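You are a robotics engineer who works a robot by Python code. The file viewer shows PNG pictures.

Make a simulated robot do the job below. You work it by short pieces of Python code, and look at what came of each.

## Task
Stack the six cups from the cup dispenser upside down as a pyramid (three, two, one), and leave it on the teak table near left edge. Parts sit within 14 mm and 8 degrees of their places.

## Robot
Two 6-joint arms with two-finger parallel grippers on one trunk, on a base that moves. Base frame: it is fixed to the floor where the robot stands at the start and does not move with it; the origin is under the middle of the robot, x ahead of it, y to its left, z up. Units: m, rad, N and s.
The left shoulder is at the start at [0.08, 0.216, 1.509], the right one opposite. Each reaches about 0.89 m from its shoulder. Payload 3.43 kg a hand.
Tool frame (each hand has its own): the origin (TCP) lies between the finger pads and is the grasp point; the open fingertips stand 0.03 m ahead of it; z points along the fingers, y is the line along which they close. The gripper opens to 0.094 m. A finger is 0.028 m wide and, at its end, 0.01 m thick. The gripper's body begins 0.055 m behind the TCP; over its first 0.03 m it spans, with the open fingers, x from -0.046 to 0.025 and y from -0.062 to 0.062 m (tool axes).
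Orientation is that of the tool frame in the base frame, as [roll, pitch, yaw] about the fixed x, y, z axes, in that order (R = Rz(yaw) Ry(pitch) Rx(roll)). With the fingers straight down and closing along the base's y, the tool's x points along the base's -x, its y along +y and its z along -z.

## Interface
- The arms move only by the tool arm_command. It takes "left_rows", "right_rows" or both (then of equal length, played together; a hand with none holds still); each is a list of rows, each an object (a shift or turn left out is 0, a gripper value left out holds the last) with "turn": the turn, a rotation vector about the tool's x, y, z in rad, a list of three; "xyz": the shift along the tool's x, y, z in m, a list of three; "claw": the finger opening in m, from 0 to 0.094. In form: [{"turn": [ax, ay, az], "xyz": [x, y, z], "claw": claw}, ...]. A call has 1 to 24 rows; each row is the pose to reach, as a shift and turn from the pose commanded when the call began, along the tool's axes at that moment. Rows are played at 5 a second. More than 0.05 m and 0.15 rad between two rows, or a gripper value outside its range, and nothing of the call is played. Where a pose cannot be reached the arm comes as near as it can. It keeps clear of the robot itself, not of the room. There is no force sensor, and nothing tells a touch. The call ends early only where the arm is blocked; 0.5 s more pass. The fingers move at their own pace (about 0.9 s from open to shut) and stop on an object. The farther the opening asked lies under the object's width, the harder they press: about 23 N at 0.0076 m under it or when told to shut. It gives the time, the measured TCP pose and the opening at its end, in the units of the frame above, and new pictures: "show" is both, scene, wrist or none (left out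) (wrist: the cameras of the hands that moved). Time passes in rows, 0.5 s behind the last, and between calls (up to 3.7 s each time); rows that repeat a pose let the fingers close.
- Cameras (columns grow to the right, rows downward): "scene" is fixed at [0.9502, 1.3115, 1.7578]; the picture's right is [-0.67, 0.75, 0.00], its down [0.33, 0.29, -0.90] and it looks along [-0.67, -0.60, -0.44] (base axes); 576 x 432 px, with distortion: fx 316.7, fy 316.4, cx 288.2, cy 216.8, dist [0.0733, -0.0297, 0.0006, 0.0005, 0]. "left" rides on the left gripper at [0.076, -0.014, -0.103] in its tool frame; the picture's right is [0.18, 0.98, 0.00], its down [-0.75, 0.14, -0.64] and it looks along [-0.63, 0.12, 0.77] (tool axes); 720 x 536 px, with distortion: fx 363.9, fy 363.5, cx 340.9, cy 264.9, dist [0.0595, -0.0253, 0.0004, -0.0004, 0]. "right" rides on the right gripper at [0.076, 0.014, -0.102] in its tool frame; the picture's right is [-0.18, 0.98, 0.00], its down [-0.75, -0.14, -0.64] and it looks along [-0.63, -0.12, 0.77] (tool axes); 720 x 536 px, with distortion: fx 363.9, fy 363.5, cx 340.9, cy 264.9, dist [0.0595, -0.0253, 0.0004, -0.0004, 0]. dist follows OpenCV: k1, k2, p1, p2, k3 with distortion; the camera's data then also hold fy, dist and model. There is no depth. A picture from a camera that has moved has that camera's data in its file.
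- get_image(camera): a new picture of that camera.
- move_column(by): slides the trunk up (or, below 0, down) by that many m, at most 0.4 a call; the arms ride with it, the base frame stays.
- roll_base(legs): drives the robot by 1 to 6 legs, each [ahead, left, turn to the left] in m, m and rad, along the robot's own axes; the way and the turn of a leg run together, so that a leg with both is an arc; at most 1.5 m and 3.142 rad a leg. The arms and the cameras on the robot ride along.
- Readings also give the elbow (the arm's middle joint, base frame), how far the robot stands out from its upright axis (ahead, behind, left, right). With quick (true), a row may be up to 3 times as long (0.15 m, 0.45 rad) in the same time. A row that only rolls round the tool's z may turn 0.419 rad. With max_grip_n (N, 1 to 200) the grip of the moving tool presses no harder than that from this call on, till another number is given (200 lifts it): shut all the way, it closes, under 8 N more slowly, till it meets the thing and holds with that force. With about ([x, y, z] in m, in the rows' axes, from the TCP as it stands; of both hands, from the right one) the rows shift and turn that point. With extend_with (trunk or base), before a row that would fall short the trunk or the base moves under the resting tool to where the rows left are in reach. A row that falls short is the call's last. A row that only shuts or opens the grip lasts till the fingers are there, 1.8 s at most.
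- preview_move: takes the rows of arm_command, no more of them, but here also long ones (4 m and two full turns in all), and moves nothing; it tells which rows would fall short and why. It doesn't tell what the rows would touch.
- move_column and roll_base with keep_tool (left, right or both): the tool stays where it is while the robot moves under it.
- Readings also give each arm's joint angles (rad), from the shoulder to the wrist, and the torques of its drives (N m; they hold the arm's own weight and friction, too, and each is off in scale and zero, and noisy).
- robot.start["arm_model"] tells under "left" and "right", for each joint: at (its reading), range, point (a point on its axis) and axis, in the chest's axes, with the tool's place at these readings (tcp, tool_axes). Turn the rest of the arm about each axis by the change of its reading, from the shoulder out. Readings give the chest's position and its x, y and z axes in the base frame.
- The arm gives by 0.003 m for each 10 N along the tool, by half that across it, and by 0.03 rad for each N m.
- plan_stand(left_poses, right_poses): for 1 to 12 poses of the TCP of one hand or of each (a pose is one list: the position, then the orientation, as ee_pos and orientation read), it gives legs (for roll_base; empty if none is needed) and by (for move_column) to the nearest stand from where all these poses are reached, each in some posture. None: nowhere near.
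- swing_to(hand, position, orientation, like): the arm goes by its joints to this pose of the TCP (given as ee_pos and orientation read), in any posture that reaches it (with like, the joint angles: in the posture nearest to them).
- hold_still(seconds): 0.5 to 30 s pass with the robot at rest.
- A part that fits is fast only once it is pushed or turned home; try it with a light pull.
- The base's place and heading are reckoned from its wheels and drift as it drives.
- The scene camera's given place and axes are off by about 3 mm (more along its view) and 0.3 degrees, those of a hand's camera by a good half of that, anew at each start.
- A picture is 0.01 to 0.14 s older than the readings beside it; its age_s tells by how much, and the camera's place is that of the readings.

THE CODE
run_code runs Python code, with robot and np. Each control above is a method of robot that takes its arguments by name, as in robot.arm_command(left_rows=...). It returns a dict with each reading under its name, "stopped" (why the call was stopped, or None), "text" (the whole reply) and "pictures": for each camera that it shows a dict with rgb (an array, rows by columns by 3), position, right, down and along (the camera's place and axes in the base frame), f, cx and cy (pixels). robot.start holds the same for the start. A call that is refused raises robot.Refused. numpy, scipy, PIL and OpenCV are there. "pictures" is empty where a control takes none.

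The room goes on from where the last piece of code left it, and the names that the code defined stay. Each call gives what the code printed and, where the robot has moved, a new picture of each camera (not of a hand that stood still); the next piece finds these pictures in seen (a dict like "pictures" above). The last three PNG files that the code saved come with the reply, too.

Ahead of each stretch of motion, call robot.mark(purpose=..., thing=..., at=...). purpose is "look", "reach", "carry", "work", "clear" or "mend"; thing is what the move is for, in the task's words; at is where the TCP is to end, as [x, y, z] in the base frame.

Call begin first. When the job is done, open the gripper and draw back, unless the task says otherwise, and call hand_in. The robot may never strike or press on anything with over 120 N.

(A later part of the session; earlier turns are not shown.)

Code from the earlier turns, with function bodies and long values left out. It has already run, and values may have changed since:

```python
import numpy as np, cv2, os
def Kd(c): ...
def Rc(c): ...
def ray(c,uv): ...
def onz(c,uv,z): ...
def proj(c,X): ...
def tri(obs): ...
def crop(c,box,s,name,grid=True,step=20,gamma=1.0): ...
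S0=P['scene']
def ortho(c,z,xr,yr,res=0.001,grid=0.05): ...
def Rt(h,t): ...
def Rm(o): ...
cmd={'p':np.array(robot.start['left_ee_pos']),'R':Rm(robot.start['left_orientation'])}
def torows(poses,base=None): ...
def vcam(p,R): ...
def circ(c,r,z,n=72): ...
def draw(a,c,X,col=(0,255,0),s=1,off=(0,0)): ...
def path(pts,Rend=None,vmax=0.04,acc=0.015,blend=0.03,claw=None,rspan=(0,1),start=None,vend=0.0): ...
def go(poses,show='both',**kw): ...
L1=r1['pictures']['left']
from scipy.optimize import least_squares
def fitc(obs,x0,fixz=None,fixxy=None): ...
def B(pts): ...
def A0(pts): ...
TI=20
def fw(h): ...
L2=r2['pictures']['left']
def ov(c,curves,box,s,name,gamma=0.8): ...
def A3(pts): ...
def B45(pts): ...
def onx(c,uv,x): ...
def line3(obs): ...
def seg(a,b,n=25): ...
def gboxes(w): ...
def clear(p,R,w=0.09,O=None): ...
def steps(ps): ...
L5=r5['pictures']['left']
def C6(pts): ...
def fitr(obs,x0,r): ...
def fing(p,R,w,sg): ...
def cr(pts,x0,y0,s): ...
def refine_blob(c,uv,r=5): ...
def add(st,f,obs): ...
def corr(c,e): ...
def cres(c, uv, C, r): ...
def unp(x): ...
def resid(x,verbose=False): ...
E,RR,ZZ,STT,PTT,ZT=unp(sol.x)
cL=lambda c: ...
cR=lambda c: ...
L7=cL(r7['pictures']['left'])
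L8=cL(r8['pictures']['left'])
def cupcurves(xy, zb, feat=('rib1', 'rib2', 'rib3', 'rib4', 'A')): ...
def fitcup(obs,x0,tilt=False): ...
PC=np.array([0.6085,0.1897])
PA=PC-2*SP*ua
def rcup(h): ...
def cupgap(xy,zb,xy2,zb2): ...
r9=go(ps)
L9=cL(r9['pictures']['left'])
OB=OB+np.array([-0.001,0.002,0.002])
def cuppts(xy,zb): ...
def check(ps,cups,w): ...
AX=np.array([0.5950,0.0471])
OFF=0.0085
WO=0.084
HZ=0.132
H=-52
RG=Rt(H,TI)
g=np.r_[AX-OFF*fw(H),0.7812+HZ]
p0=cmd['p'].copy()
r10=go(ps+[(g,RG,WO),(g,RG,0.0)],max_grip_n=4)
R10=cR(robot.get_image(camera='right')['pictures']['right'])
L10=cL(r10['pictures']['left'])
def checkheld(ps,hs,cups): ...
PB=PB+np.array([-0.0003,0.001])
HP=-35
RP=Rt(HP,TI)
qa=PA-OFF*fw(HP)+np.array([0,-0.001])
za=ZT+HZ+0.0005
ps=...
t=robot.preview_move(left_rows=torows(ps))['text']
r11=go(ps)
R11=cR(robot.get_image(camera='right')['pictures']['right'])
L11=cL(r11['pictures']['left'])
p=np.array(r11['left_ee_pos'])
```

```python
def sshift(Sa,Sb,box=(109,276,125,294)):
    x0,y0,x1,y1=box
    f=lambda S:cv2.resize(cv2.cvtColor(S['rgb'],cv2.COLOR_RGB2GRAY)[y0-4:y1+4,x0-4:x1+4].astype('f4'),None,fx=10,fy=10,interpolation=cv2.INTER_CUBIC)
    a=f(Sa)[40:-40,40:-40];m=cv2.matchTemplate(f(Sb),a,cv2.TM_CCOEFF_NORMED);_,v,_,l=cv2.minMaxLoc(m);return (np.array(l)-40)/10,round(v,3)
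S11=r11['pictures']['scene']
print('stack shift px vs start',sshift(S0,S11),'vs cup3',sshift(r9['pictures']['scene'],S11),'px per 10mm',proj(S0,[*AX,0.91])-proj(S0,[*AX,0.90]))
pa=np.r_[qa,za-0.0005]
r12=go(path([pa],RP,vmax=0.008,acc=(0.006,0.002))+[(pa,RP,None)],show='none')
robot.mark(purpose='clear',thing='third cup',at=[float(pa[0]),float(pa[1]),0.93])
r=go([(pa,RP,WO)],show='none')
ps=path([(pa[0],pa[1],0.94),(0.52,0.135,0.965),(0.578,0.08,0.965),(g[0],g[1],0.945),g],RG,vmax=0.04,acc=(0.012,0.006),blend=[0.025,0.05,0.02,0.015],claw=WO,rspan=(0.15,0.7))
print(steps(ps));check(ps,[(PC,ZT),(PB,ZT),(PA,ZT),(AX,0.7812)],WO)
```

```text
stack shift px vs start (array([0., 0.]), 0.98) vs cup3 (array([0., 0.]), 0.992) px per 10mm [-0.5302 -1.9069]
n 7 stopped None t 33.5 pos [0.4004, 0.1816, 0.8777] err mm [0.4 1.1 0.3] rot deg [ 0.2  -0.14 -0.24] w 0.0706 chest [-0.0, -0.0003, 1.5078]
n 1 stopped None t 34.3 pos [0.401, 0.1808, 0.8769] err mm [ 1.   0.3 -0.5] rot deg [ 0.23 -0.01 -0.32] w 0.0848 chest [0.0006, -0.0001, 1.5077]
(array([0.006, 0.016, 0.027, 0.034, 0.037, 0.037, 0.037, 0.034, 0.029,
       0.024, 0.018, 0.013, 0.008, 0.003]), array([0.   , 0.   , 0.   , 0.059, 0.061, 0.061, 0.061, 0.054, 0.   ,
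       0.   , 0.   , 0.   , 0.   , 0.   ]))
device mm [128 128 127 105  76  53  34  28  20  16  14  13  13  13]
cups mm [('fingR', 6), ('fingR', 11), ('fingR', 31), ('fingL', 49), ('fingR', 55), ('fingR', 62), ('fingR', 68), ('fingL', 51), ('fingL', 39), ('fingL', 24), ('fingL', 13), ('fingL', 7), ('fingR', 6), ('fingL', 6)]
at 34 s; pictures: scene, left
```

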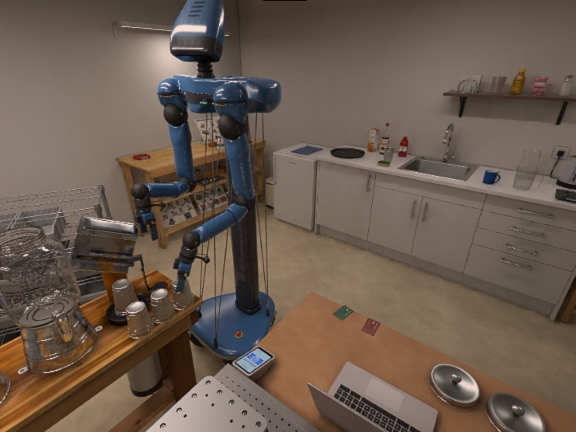

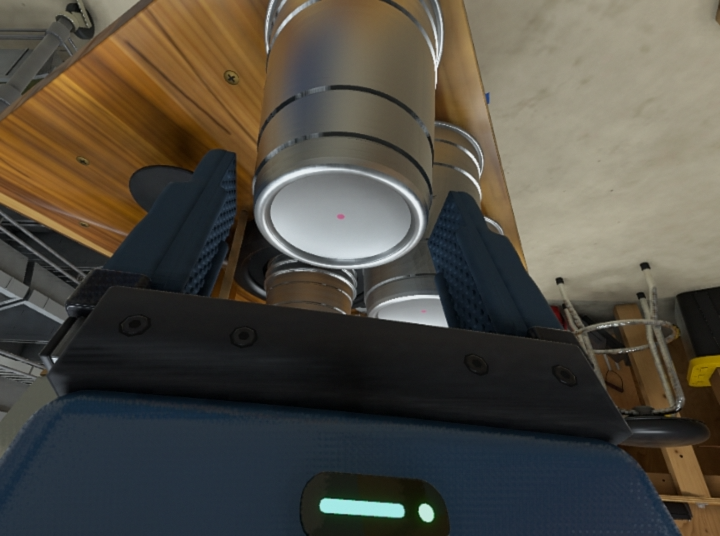

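```python
L12=cL(seen['left'])
robot.mark(purpose='reach',thing='fourth cup in the cup dispenser',at=[float(v) for v in g])
r13=go(ps+[(g,RG,WO),(g,RG,0.0)],max_grip_n=4)
R13=cR(robot.get_image(camera='right')['pictures']['right']);L13=cL(r13['pictures']['left'])
def dot(c):
    a=c['rgb'][180:250,310:370].astype(float);hs=a.max(2)-a.min(2);m=np.clip(hs-0.5*hs.max(),0,None)
    yy,xx=np.mgrid[180:250,310:370];return np.round([(m*xx).sum()/m.sum(),(m*yy).sum()/m.sum()],1)
print([dot(c) for c in (L7,L8,L9,L10,L11,L12,L13)])
ov(R13,cupcurves(PC,ZT)+cupcurves(PB,ZT)+cupcurves(PA,ZT),(540,0,720,340),4,'b.png',0.7)
crop(R13,(580,200,720,360),7,'a.png',grid=False,gamma=0.7)
```

```text
n 16 stopped None t 39.5 pos [0.5913, 0.0545, 0.9137] err mm [1.5 0.7 0.5] rot deg [ 0.01 -0.1  -0.14] w 0.0712 chest [0.0003, -0.0003, 1.5077]
[array([340.3, 212.3]), array([340.3, 212.3]), array([340.3, 212.4]), array([340.5, 212.6]), array([340.6, 212.6]), array([340.3, 216.2]), array([340.5, 211.6])]
at 39 s; pictures: scene, left, b.png, a.png
```

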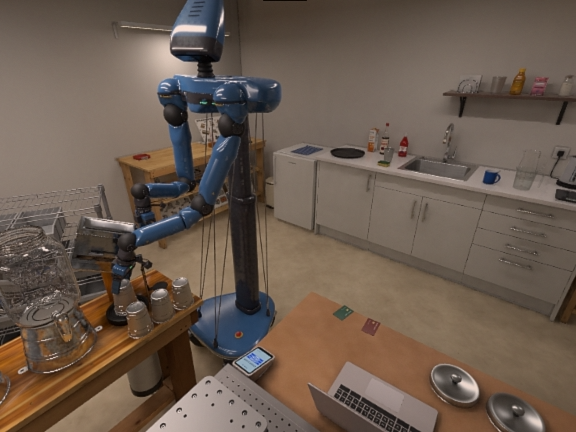

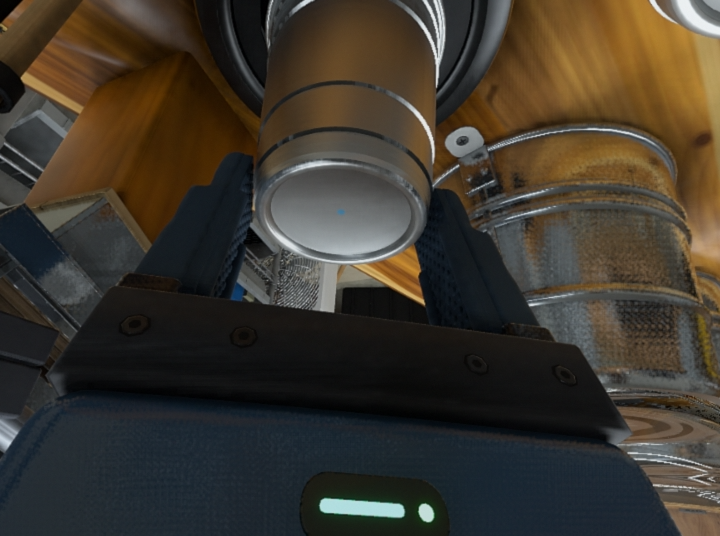

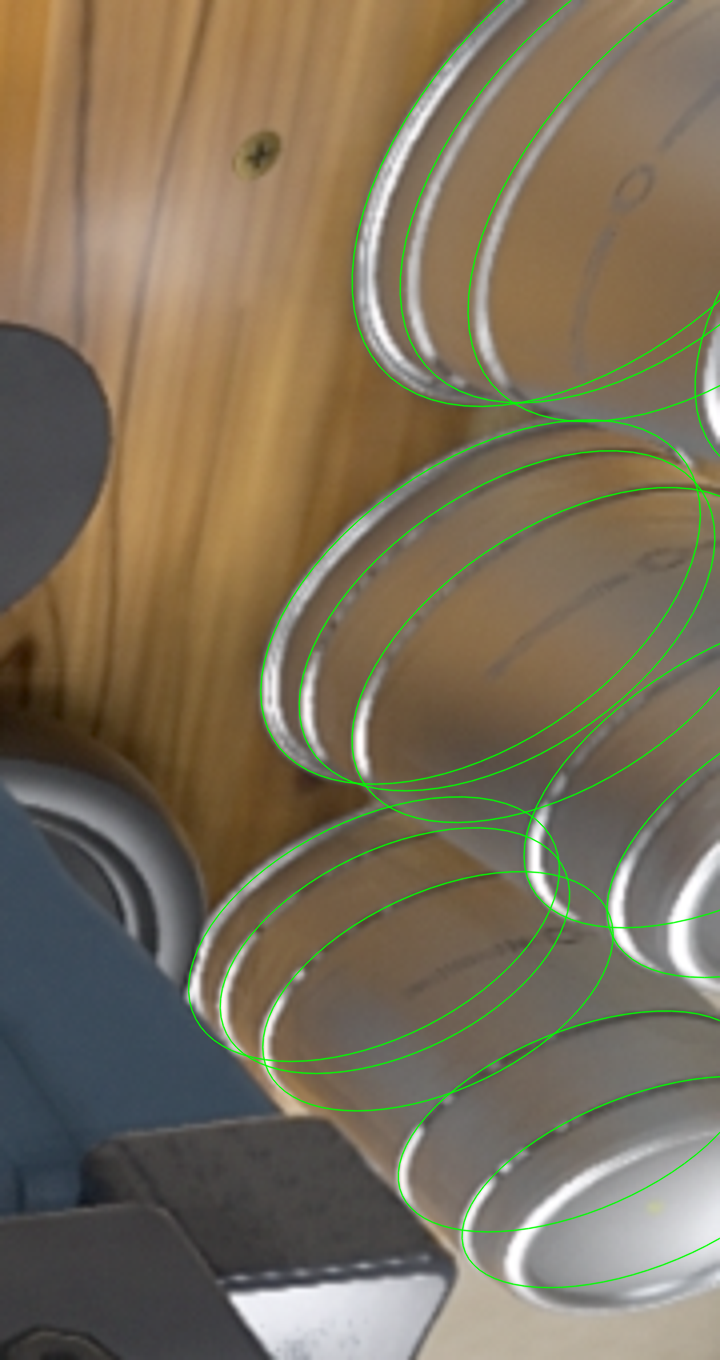

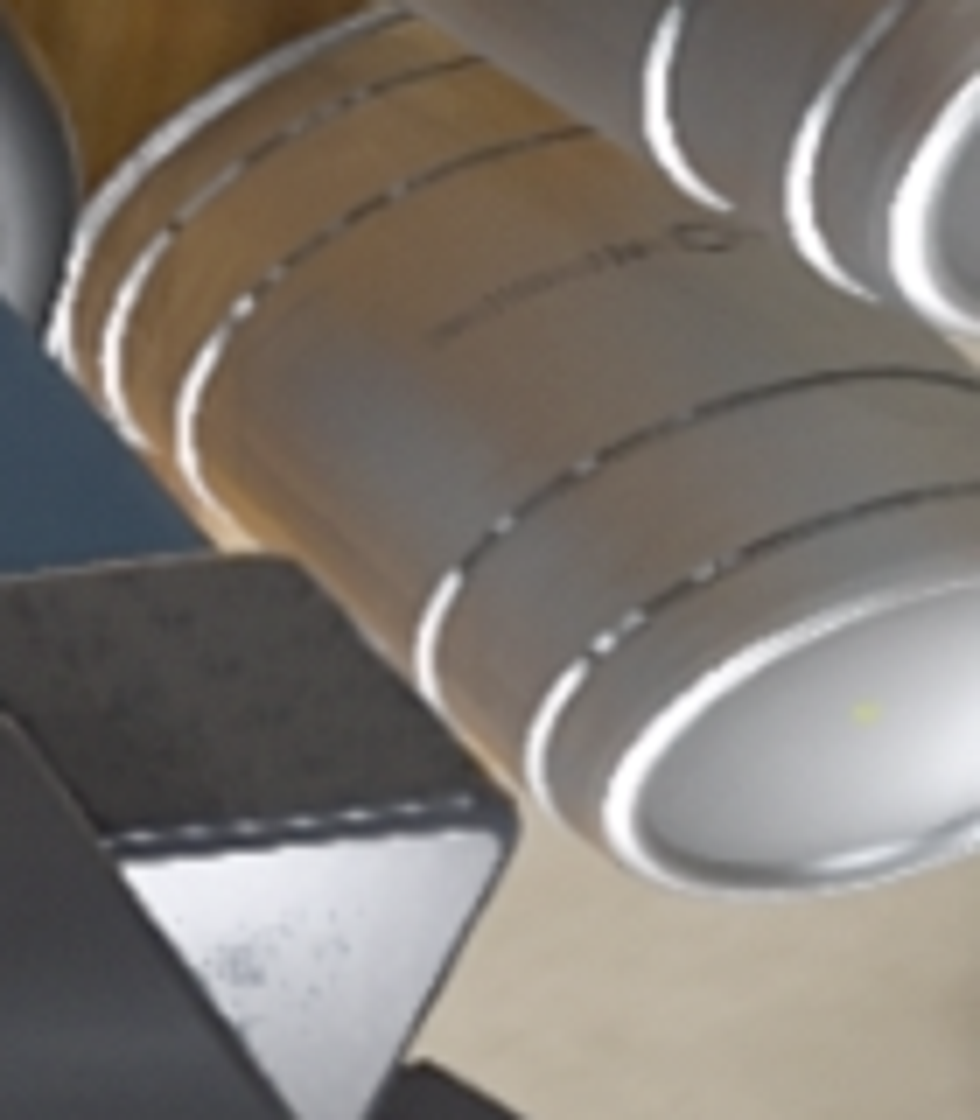

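```python
def sil(c,uv,C,rc):
    v=ray(c,uv);o=c['position'];P_=circ(C[:2],rc,C[2],2000)-o
    return np.array([np.linalg.norm(np.cross(P_,d),axis=1).min() for d in v])
z1T=ZT+0.0018-ZZ['A']
SO=[(cL(L5),cr([(5,972),(60,997),(120,1015),(200,1030)],0,0,3),STT['s2']),
    (L8,cr([(84,750),(120,797),(200,841),(315,875)],0,0,3),STT['s2']),
    (L11,cr([(655,700),(680,724),(720,739),(780,747)],100,0,2.4),np.r_[PB,z1T]),
    (R13,cr([(625,865),(680,892),(760,898),(860,884),(960,852)],580,200,7),np.r_[PC,z1T]),
    (cL(L2),A3([(830,500),(880,562),(960,602),(1060,619),(1160,604),(1240,560)]),STT['s1']),
    (cL(L1),B([(200,1000),(270,1095),(380,1158),(510,1180),(630,1158),(710,1100)]),STT['s1']),
    (cL(L5),cr([(730,835),(790,900),(1160,956),(1250,925),(1300,880)],0,0,3),STT['h5'])]
def rs(x): return np.concatenate([sil(c,np.array(uv),C+[0,0,x[0]-x[2]],x[1])-x[2] for c,uv,C in SO])*1e3
s=least_squares(rs,[0.012,0.031,0.003],x_scale=1e-3,diff_step=1e-3);print(s.x,np.round(s.fun,1))
print('cup height',s.x[0]-ZZ['A']+0.0018)
```

```text
[0.0121 0.0325 0.0006] [-0.1  0.2  0.2 -0.4  0.4  0.5  0.5  0.8 -0.2 -0.5  0.   1.  -0.3 -0.4
 -0.1 -0.  -0.1  0.4  0.4 -0.4 -0.4  0.1  1.  -0.2 -0.2 -0.3 -0.4 -0.4
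  0.1  0.3  0.1 -0.4 -0.5 -0.5]
cup height 0.11800339604704688
at 39 s; pictures: none, as the robot has not moved
```

```python
CH=0.119;HZ=0.1335
PA=np.array([0.4068,0.1780]);PB=np.array([0.5074,0.1845])
PD=(PA+PB)/2;PE=(PB+PC)/2;Z2=ZT+CH
qd=PD-OFF*fw(HP)+np.array([-0.0003,-0.0012]);zd=Z2+HZ
ps=path([(g[0],g[1],1.064),(0.555,0.11,1.064),(qd[0],qd[1],1.05),(qd[0],qd[1],zd+0.016)],RP,vmax=0.04,acc=(0.003,0.006),blend=[0.025,0.04,0.025],rspan=(0.42,0.85))
t=robot.preview_move(left_rows=torows(ps))['text'];print(len(ps),t);checkheld(ps,None,[(PC,ZT),(PB,ZT),(PA,ZT),(AX,0.7812)]);check(ps,[],0.072)
assert t.startswith('every')
robot.mark(purpose='carry',thing='fourth cup, to the second row of the pyramid',at=[float(qd[0]),float(qd[1]),float(zd)])
r14=go(ps)
R14=cR(robot.get_image(camera='right')['pictures']['right']);L14=cL(r14['pictures']['left']);S14=r14['pictures']['scene']
p=np.array(r14['left_ee_pos']);print(dot(L14),sshift(S0,S14))
ov(R14,cupcurves(p[:2]+OFF*fw(HP),p[2]-HZ,('A',)),(600,100,720,320),5,'b.png',0.7)
top=lambda xy,zb:[circ(xy,0.0315,zb+CH)]
ov(L14,cupcurves(PC,ZT,('A','rib1'))+cupcurves(PB,ZT,('A','rib1'))+cupcurves(AX,0.7812,('A','rib1')),(0,0,720,340),2,'a.png')
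crop(S14,(95,235,205,350),10,'c.png',grid=False,gamma=0.7)
```

```text
19 every row is in reach
held-cups [-3, 0, 2, 3, 4, 5, 7, 9, 3, 27, 30, 29, 41, 57, 54, 43, 29, 19, 16]
held-device [48, 48, 48, 48, 43, 40, 36, 34, 32, 30, 37, 52, 47, 64, 82, 95, 98, 99, 99]
device mm [ 19  19  19  19  19  19  19  20  31  46  63  71  76  85  99 107 106 105
 104]
n 19 stopped None t 43.6 pos [0.45, 0.1839, 1.013] err mm [ 0.2 -1.  -0.9] rot deg [ 0.11  0.21 -0.17] w 0.0712 chest [0.0004, -0.0002, 1.5077]
[340.6 211.5] (array([-0.2,  3.1]), 0.966)
at 44 s; pictures: scene, left, b.png, a.png, c.png
```

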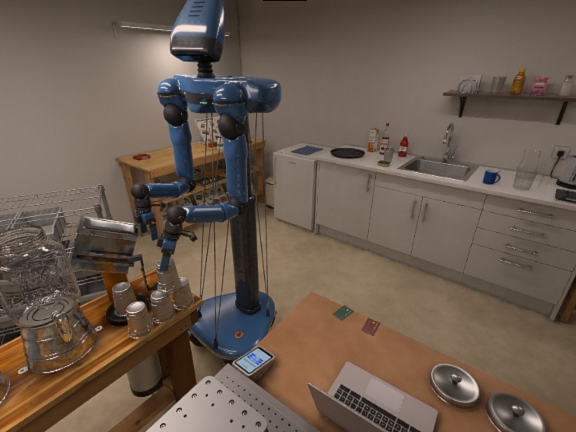

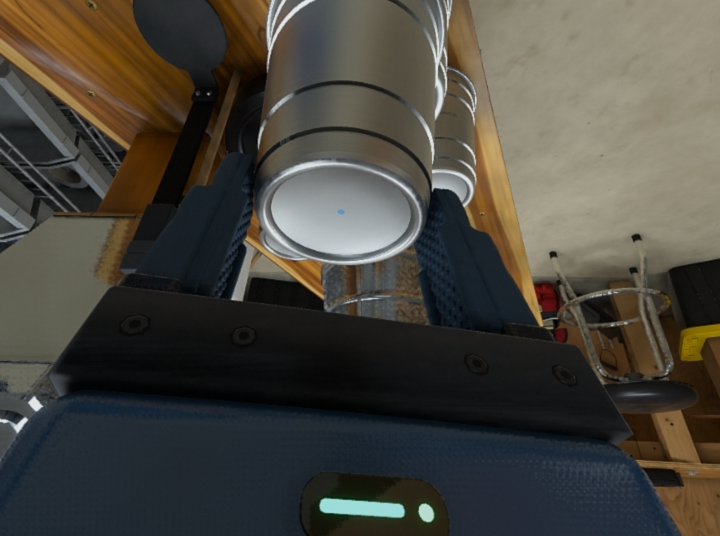

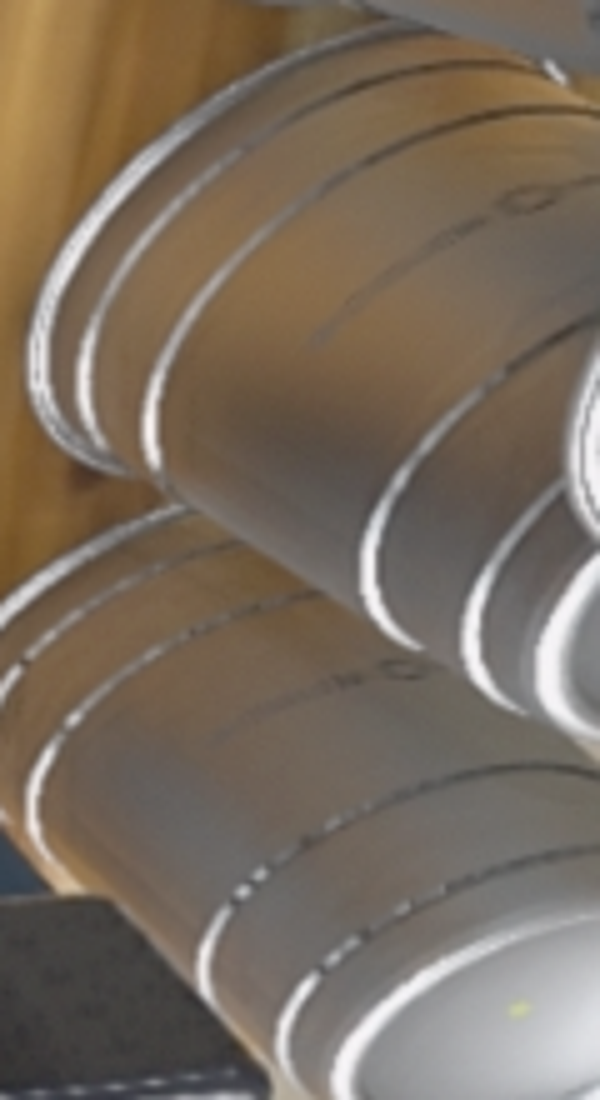

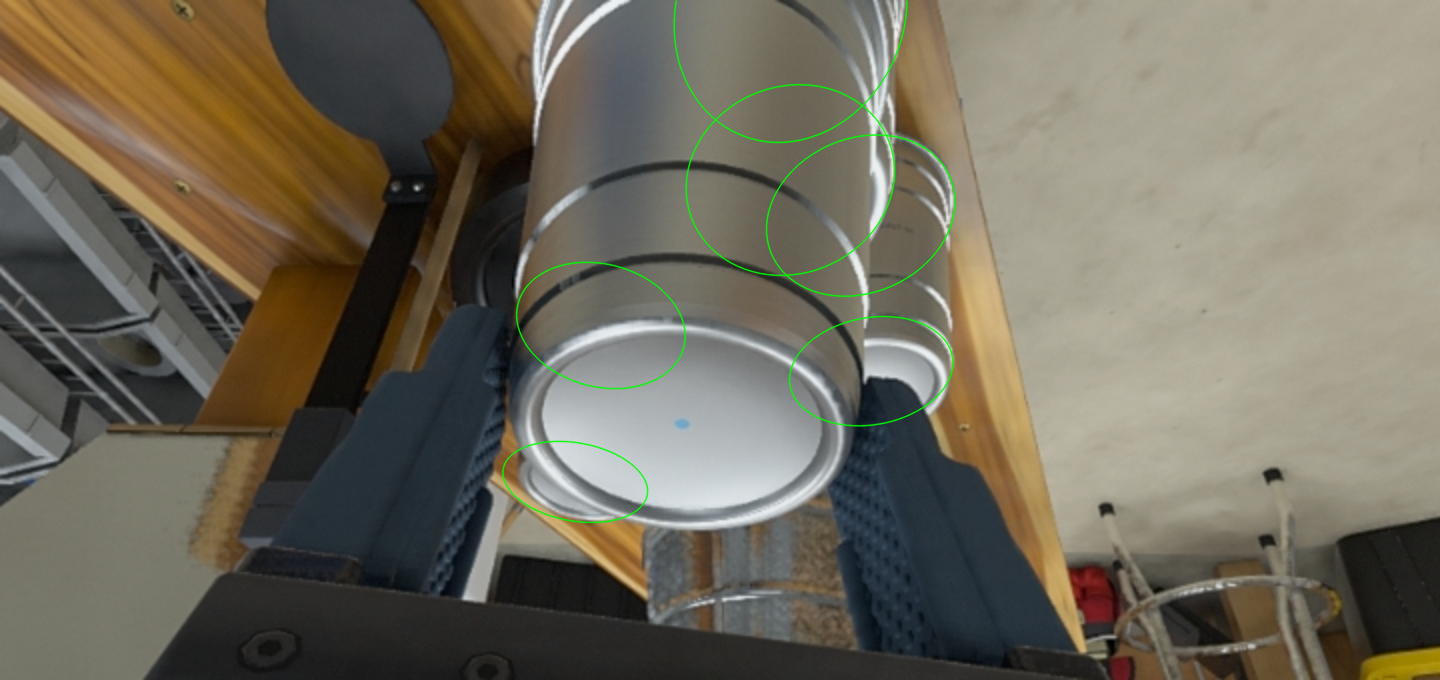

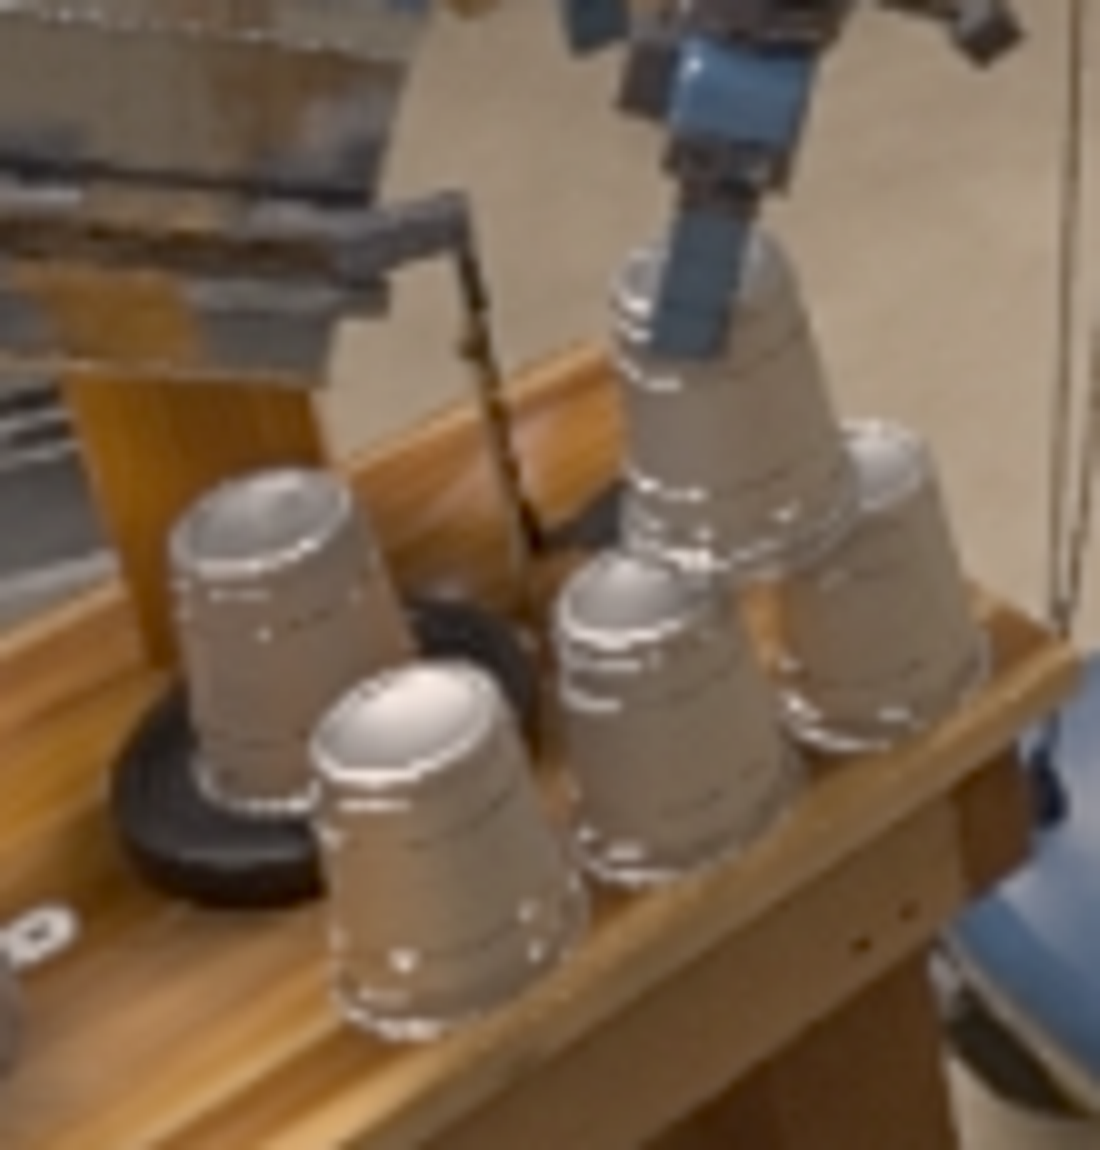

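```python
xy=p[:2]+OFF*fw(HP)+[0,0.001]
ov(R14,cupcurves(xy,p[2]-HZ,('A',))+cupcurves(xy,p[2]-HZ-0.012,('A',))+cupcurves(PB,ZT,('rib1',)),(680,150,720,260),10,'b.png',0.8)
print(proj(R14,circ(xy,0.0472,p[2]-HZ+0.0018))[:,0].min(),proj(R14,circ(xy,0.0472,p[2]-HZ+0.0018-0.012))[:,0].min())
ov(S14,cupcurves(xy,p[2]-HZ,('A','rib3'))+cupcurves(PB,ZT,('A','rib3')),(145,250,200,330),16,'c.png',0.7)
a=np.hstack([S11['rgb'][262:305,167:198],S14['rgb'][255:298,153:184]]);crop(a,(0,0,62,43),22,'a.png',grid=False,gamma=0.7)
```

```text
726.0916582906013 712.7726168553079
at 44 s; pictures: b.png, c.png, a.png
```

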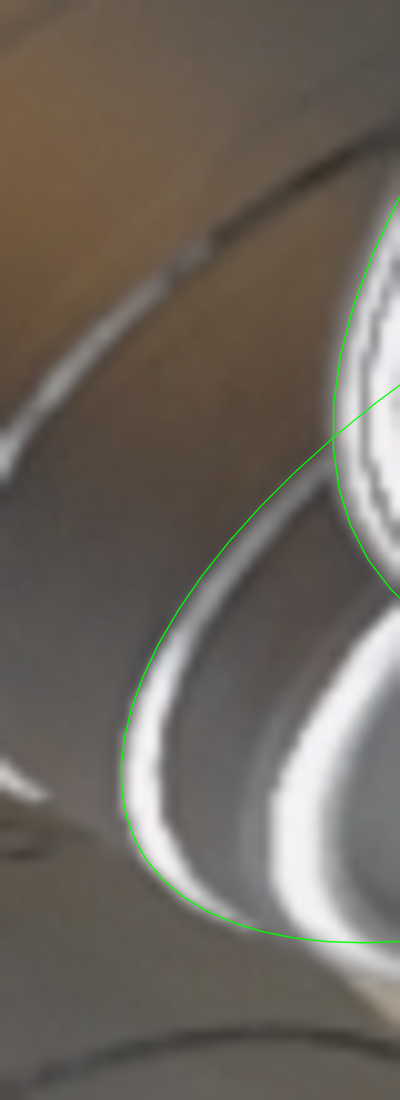

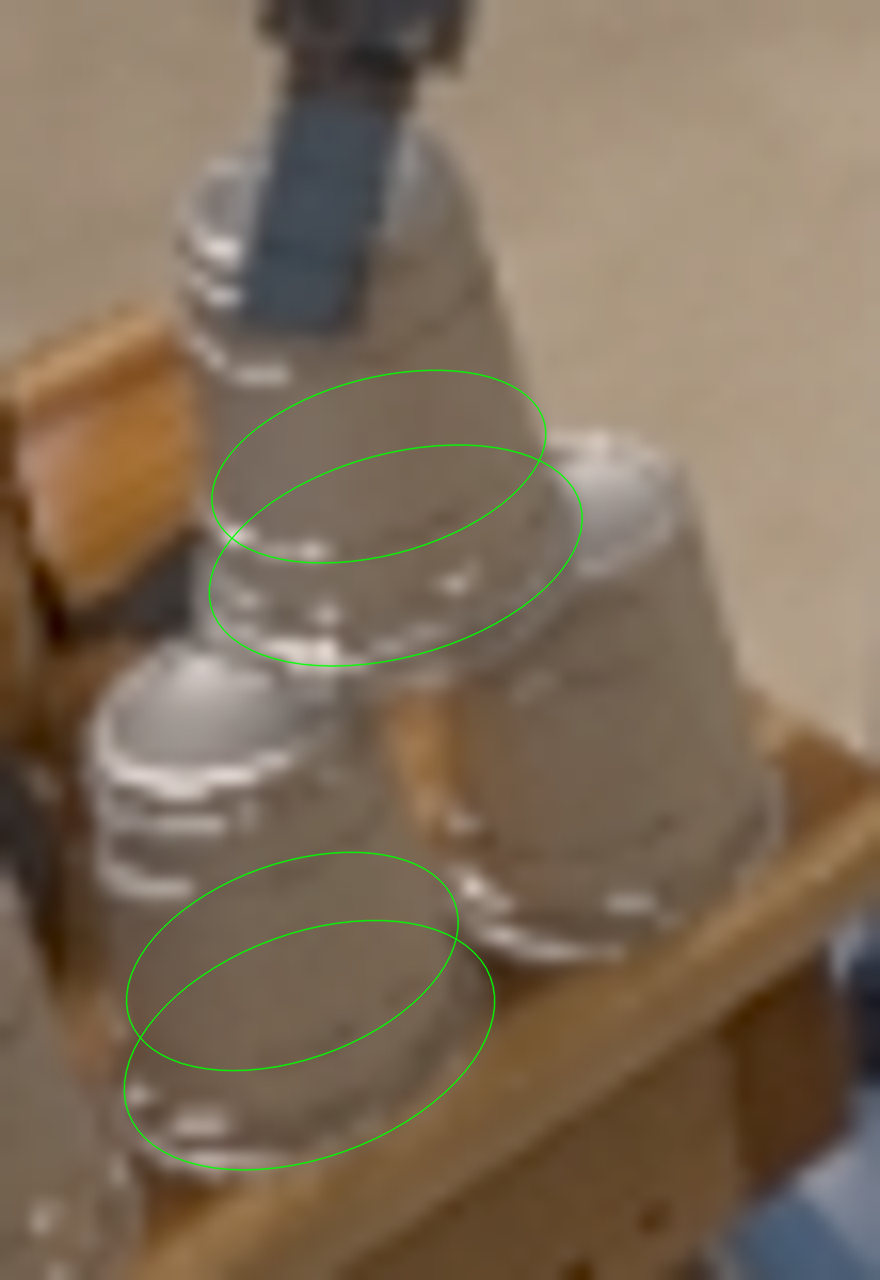

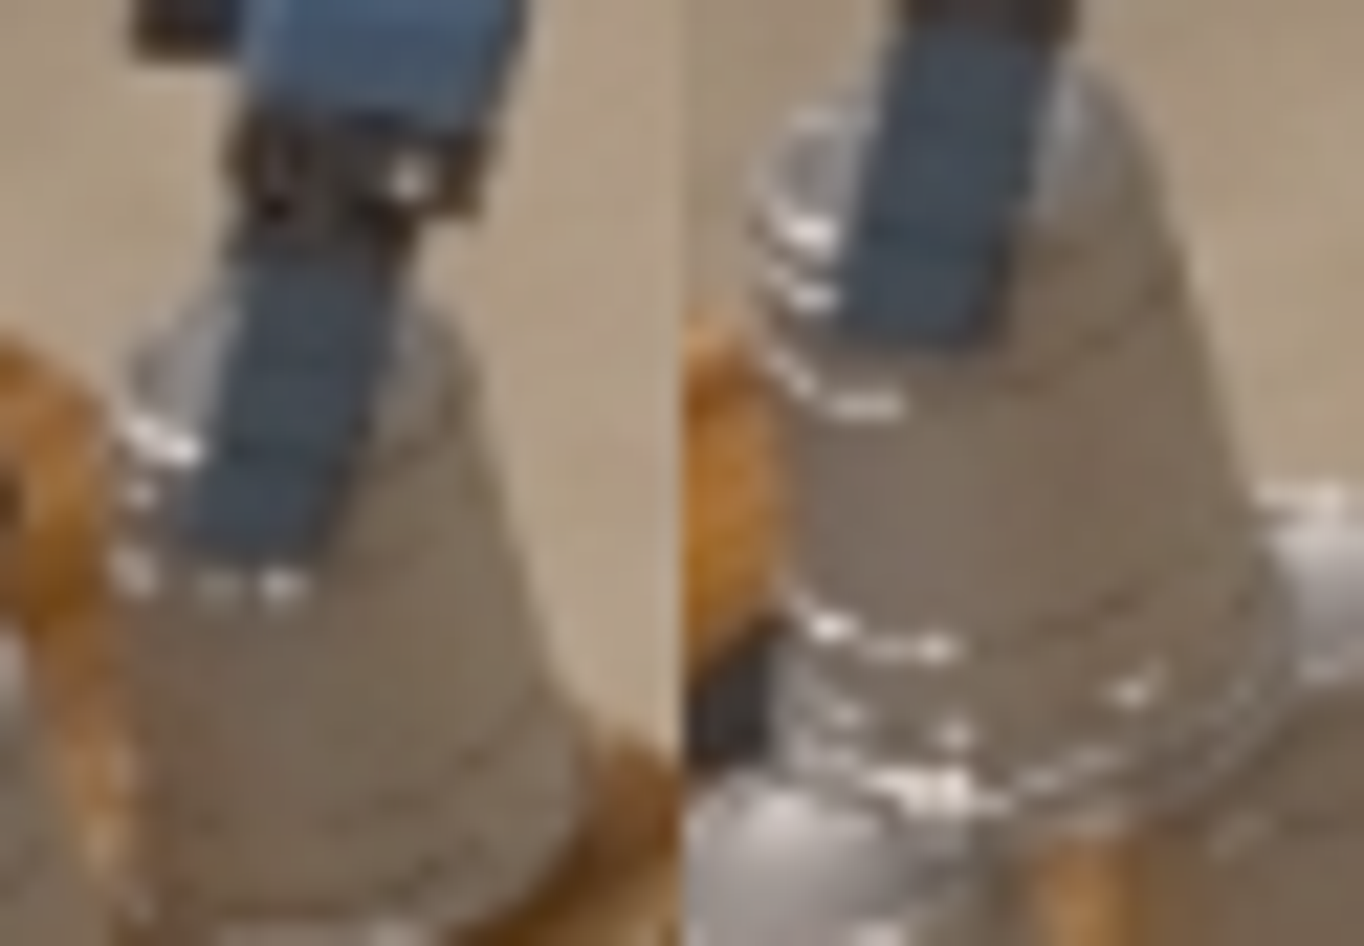

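```python
pd_=np.r_[qd+[0,0.0005],1.0103]
r15=go(path([pd_],RP,vmax=0.002,acc=0.002)+[(pd_,RP,None)],show='wrist')
print(dot(r15['pictures']['left']))
R15=cR(robot.get_image(camera='right')['pictures']['right'])
robot.mark(purpose='mend',thing='outer of two nested cups, gripped anew more lightly at its base',at=[float(pd_[0]),float(pd_[1]),1.013])
r16=go([(pd_,RP,0.080)],show='wrist')
print(dot(r16['pictures']['left']))
R16=cR(robot.get_image(camera='right')['pictures']['right'])
a=np.hstack([c['rgb'][150:260,680:720] for c in (R14,R15,R16)]);crop(a,(0,0,120,110),9,'a.png',grid=False,gamma=0.8)
crop(robot.get_image(camera='scene')['pictures']['scene'],(95,235,205,350),9,'c.png',grid=False,gamma=0.7)
```

```text
n 4 stopped None t 44.6 pos [0.4502, 0.1849, 1.0104] err mm [ 0.4 -0.5  0.1] rot deg [ 0.11  0.21 -0.17] w 0.0712 chest [0.0003, -0.0002, 1.5077]
[340.5 211.4]
n 1 stopped None t 45.1 pos [0.4505, 0.185, 1.0102] err mm [ 0.7 -0.4 -0.1] rot deg [ 0.11  0.21 -0.17] w 0.0802 chest [0.0003, -0.0002, 1.5077]
[341.4 207.8]
at 45 s; pictures: scene, left, a.png, c.png
```

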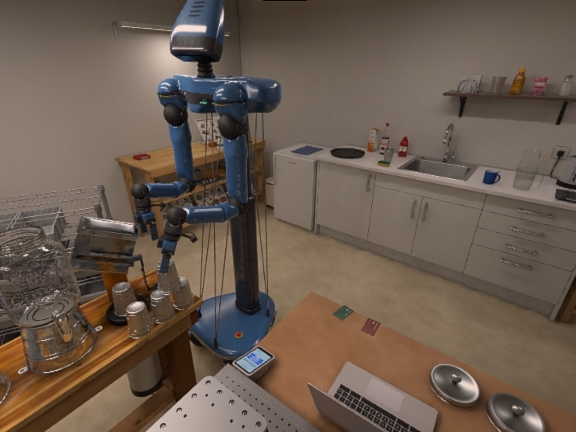

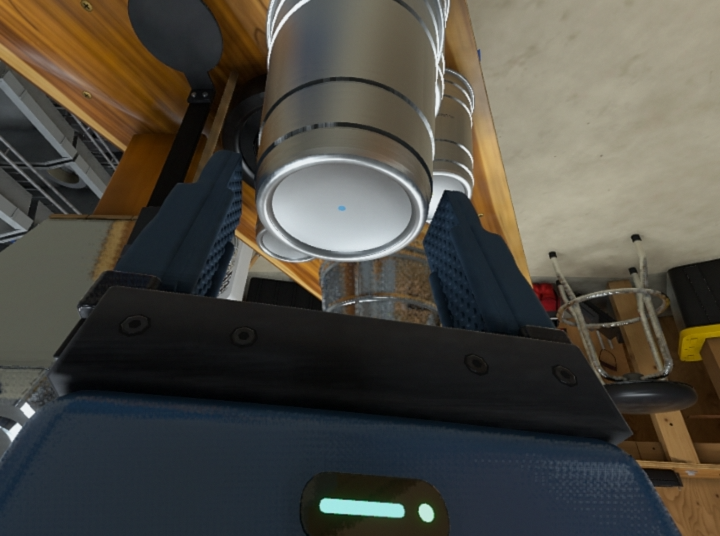

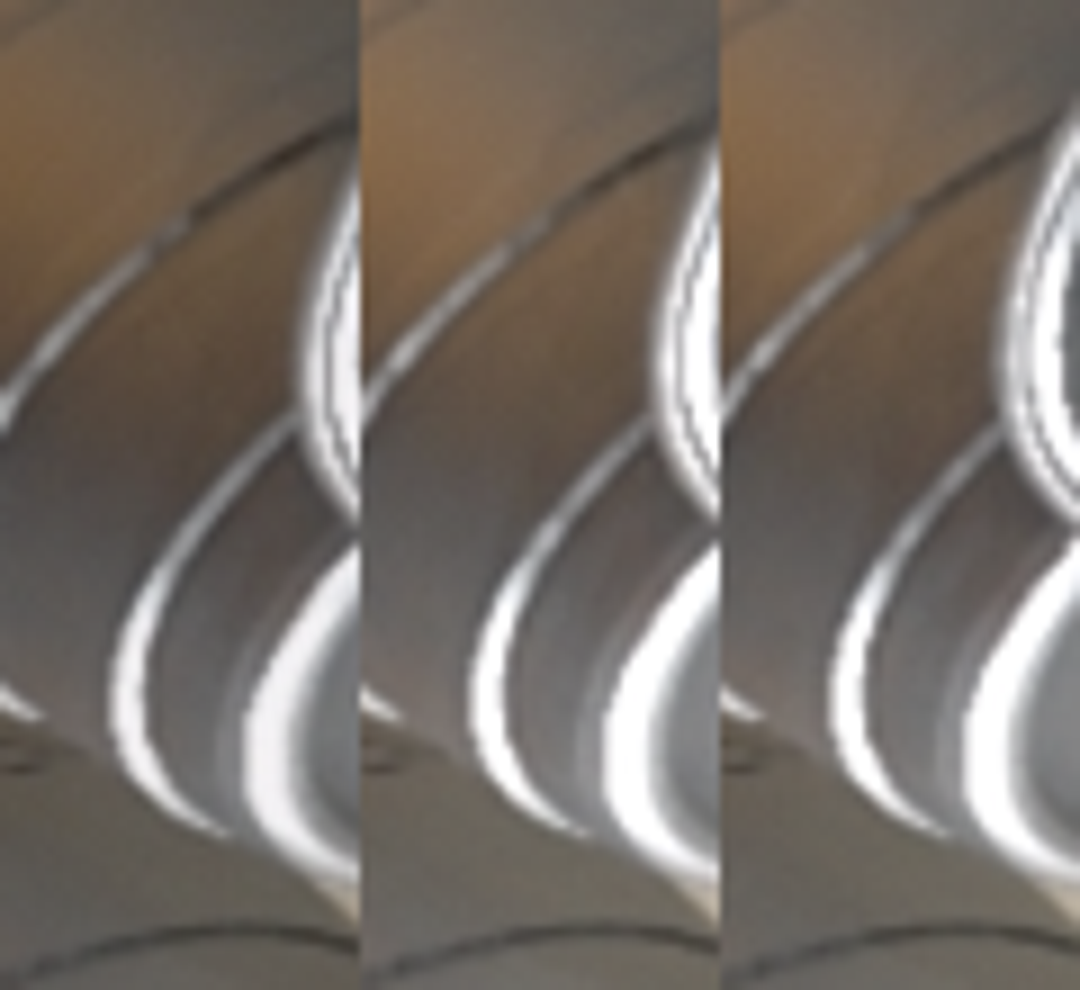

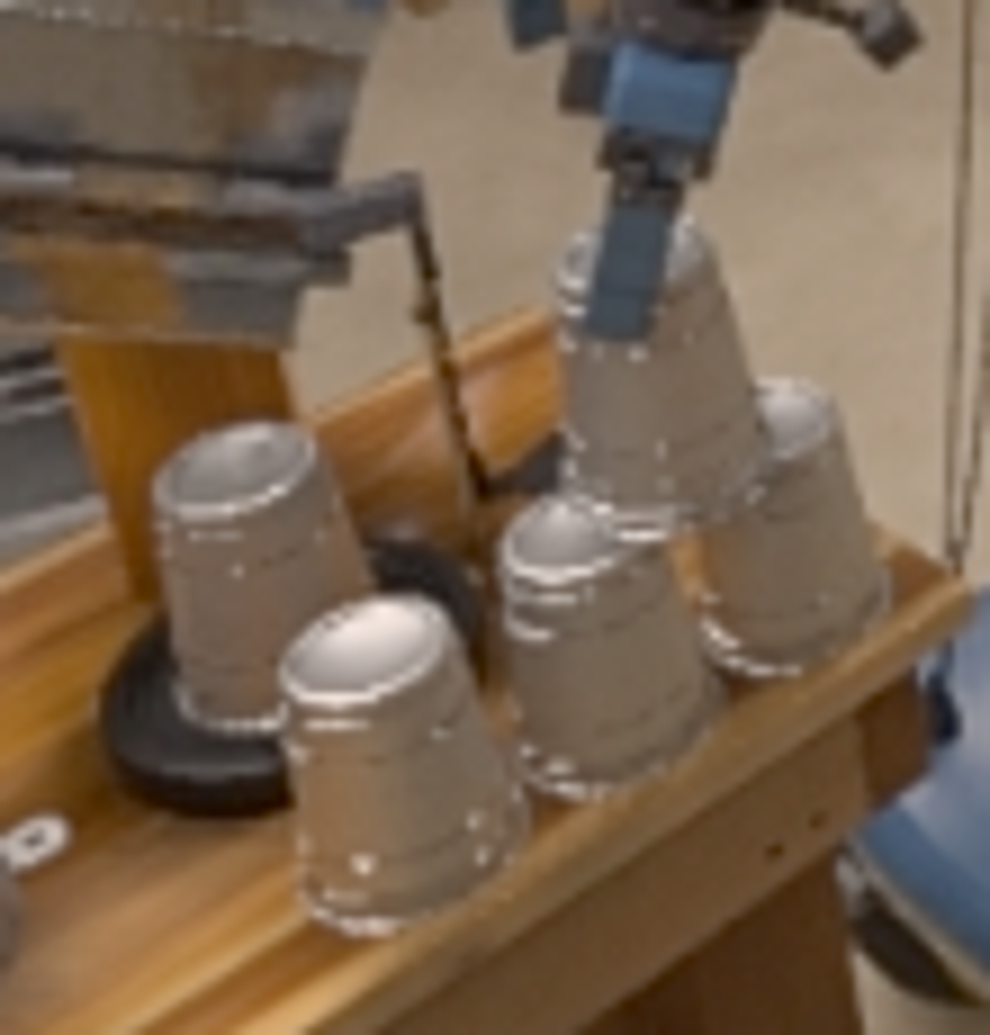

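```python
pd2=pd_+np.r_[0.0003*fw(HP+90),0.0015]
r17=go([(pd2,RP,0.080),(pd2,RP,0.080),(pd2,RP,0.0)],show='wrist',max_grip_n=2.5)
print(dot(r17['pictures']['left']))
R17=cR(robot.get_image(camera='right')['pictures']['right'])
r18=go(path([pd2+[0,0,0.015]],RP,vmax=0.004,acc=(0.001,0.004)))
print(dot(r18['pictures']['left']))
R18=cR(robot.get_image(camera='right')['pictures']['right'])
a=np.hstack([c['rgb'][150:260,680:720] for c in (R16,R17,R18)]);crop(a,(0,0,120,110),9,'a.png',grid=False,gamma=0.8)
crop(r18['pictures']['scene'],(95,235,205,350),9,'c.png',grid=False,gamma=0.7)
```

```text
n 3 stopped None t 47.3 pos [0.4504, 0.1865, 1.0111] err mm [ 0.4  0.8 -0.7] rot deg [ 0.1   0.29 -0.19] w 0.0708 chest [0.0003, -0.0002, 1.5077]
[341.  204.3]
n 7 stopped None t 49.2 pos [0.4488, 0.1861, 1.0272] err mm [-1.2  0.4  0.4] rot deg [-0.25 -0.03 -0.17] w 0.07 chest [0.0003, -0.0002, 1.5077]
[340.9 204.3]
at 49 s; pictures: scene, left, a.png, c.png
```

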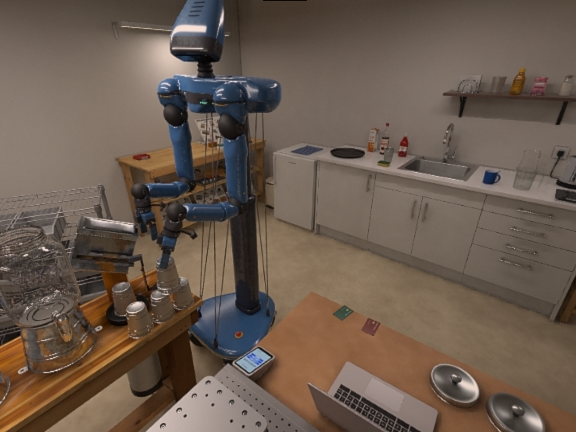

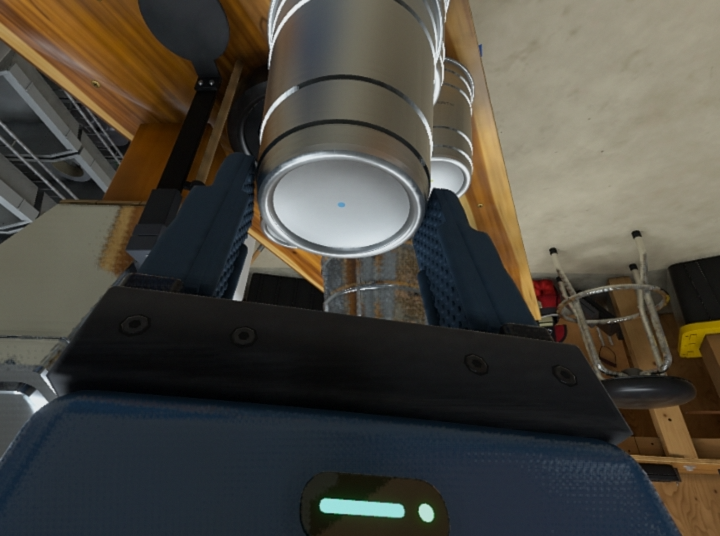

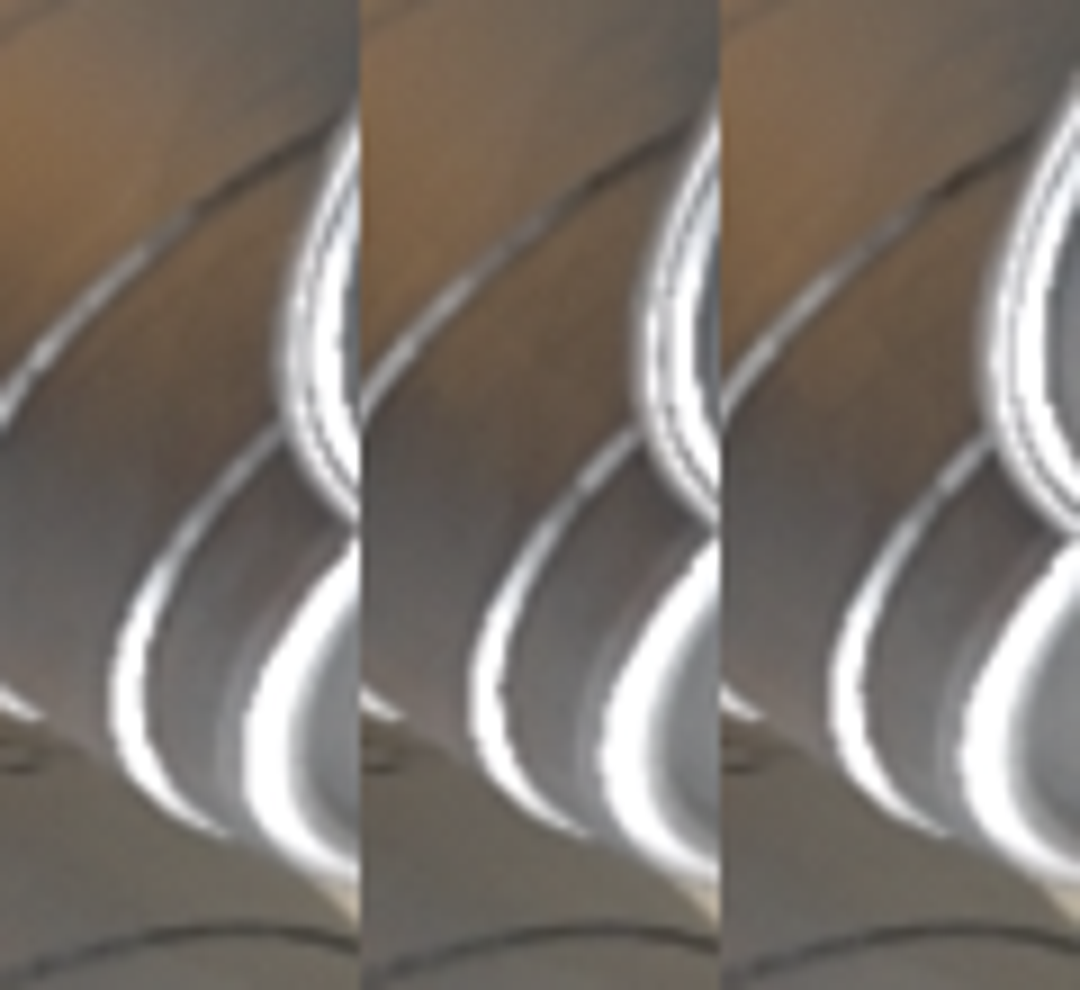

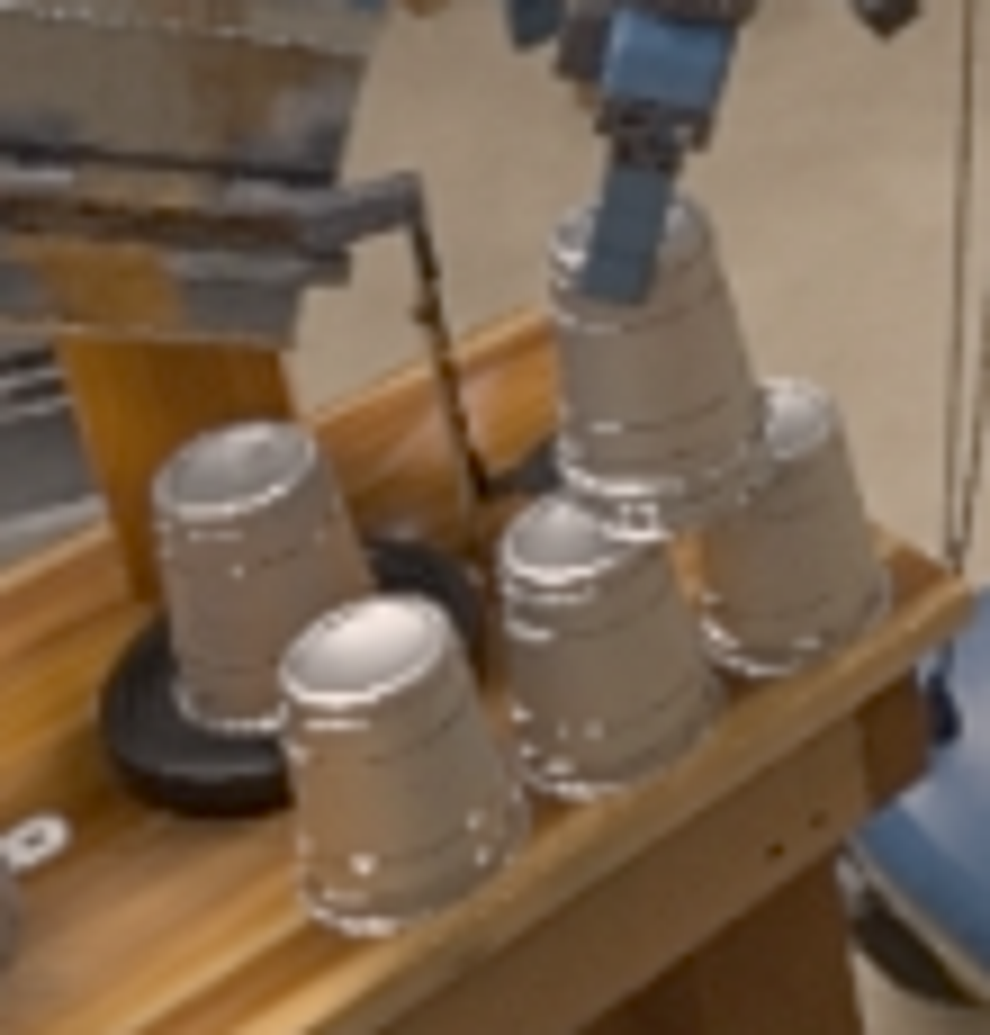

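```python
CH=0.118;Z2=ZT+CH;HZ=0.1372
p0=cmd['p'].copy();axd=p0[:2]+OFF*fw(HP)
for h in (-35,-25,-15,-5):
    for z in (1.125,1.14):
        print(h,z,robot.preview_move(left_rows=torows([(np.r_[axd-OFF*fw(h),z],Rt(h,TI),None)]))['text'][:300])
for h in (-35,-15):
    print('top',h,robot.preview_move(left_rows=torows([(np.r_[PB-OFF*fw(h),1.16],Rt(h,TI),None)]))['text'][:300])
print(r18['left_joint angles'])
```

```text
-35 1.125 every row is in reach
-35 1.14 every row is in reach
-25 1.125 every row is in reach
-25 1.14 every row is in reach
-15 1.125 every row is in reach
-15 1.14 every row is in reach
-5 1.125 every row is in reach
-5 1.14 every row is in reach
top -35 left hand would fall short: row 1 (row 1: joint 5 at its end (1 is at the shoulder); short by 0.008 m and 0.0 rad; no clear posture reaches the last pose from here; it does with the base 0.0 m ahead and 0.1 to the left; it does with the tool turned by [0.209, -0.14, 0.087] rad about the base axes; w
top -15 every row is in reach
[0.037, -0.099, 0.0, 2.023, 0.215, -1.639, -0.606]
at 49 s; pictures: scene
```

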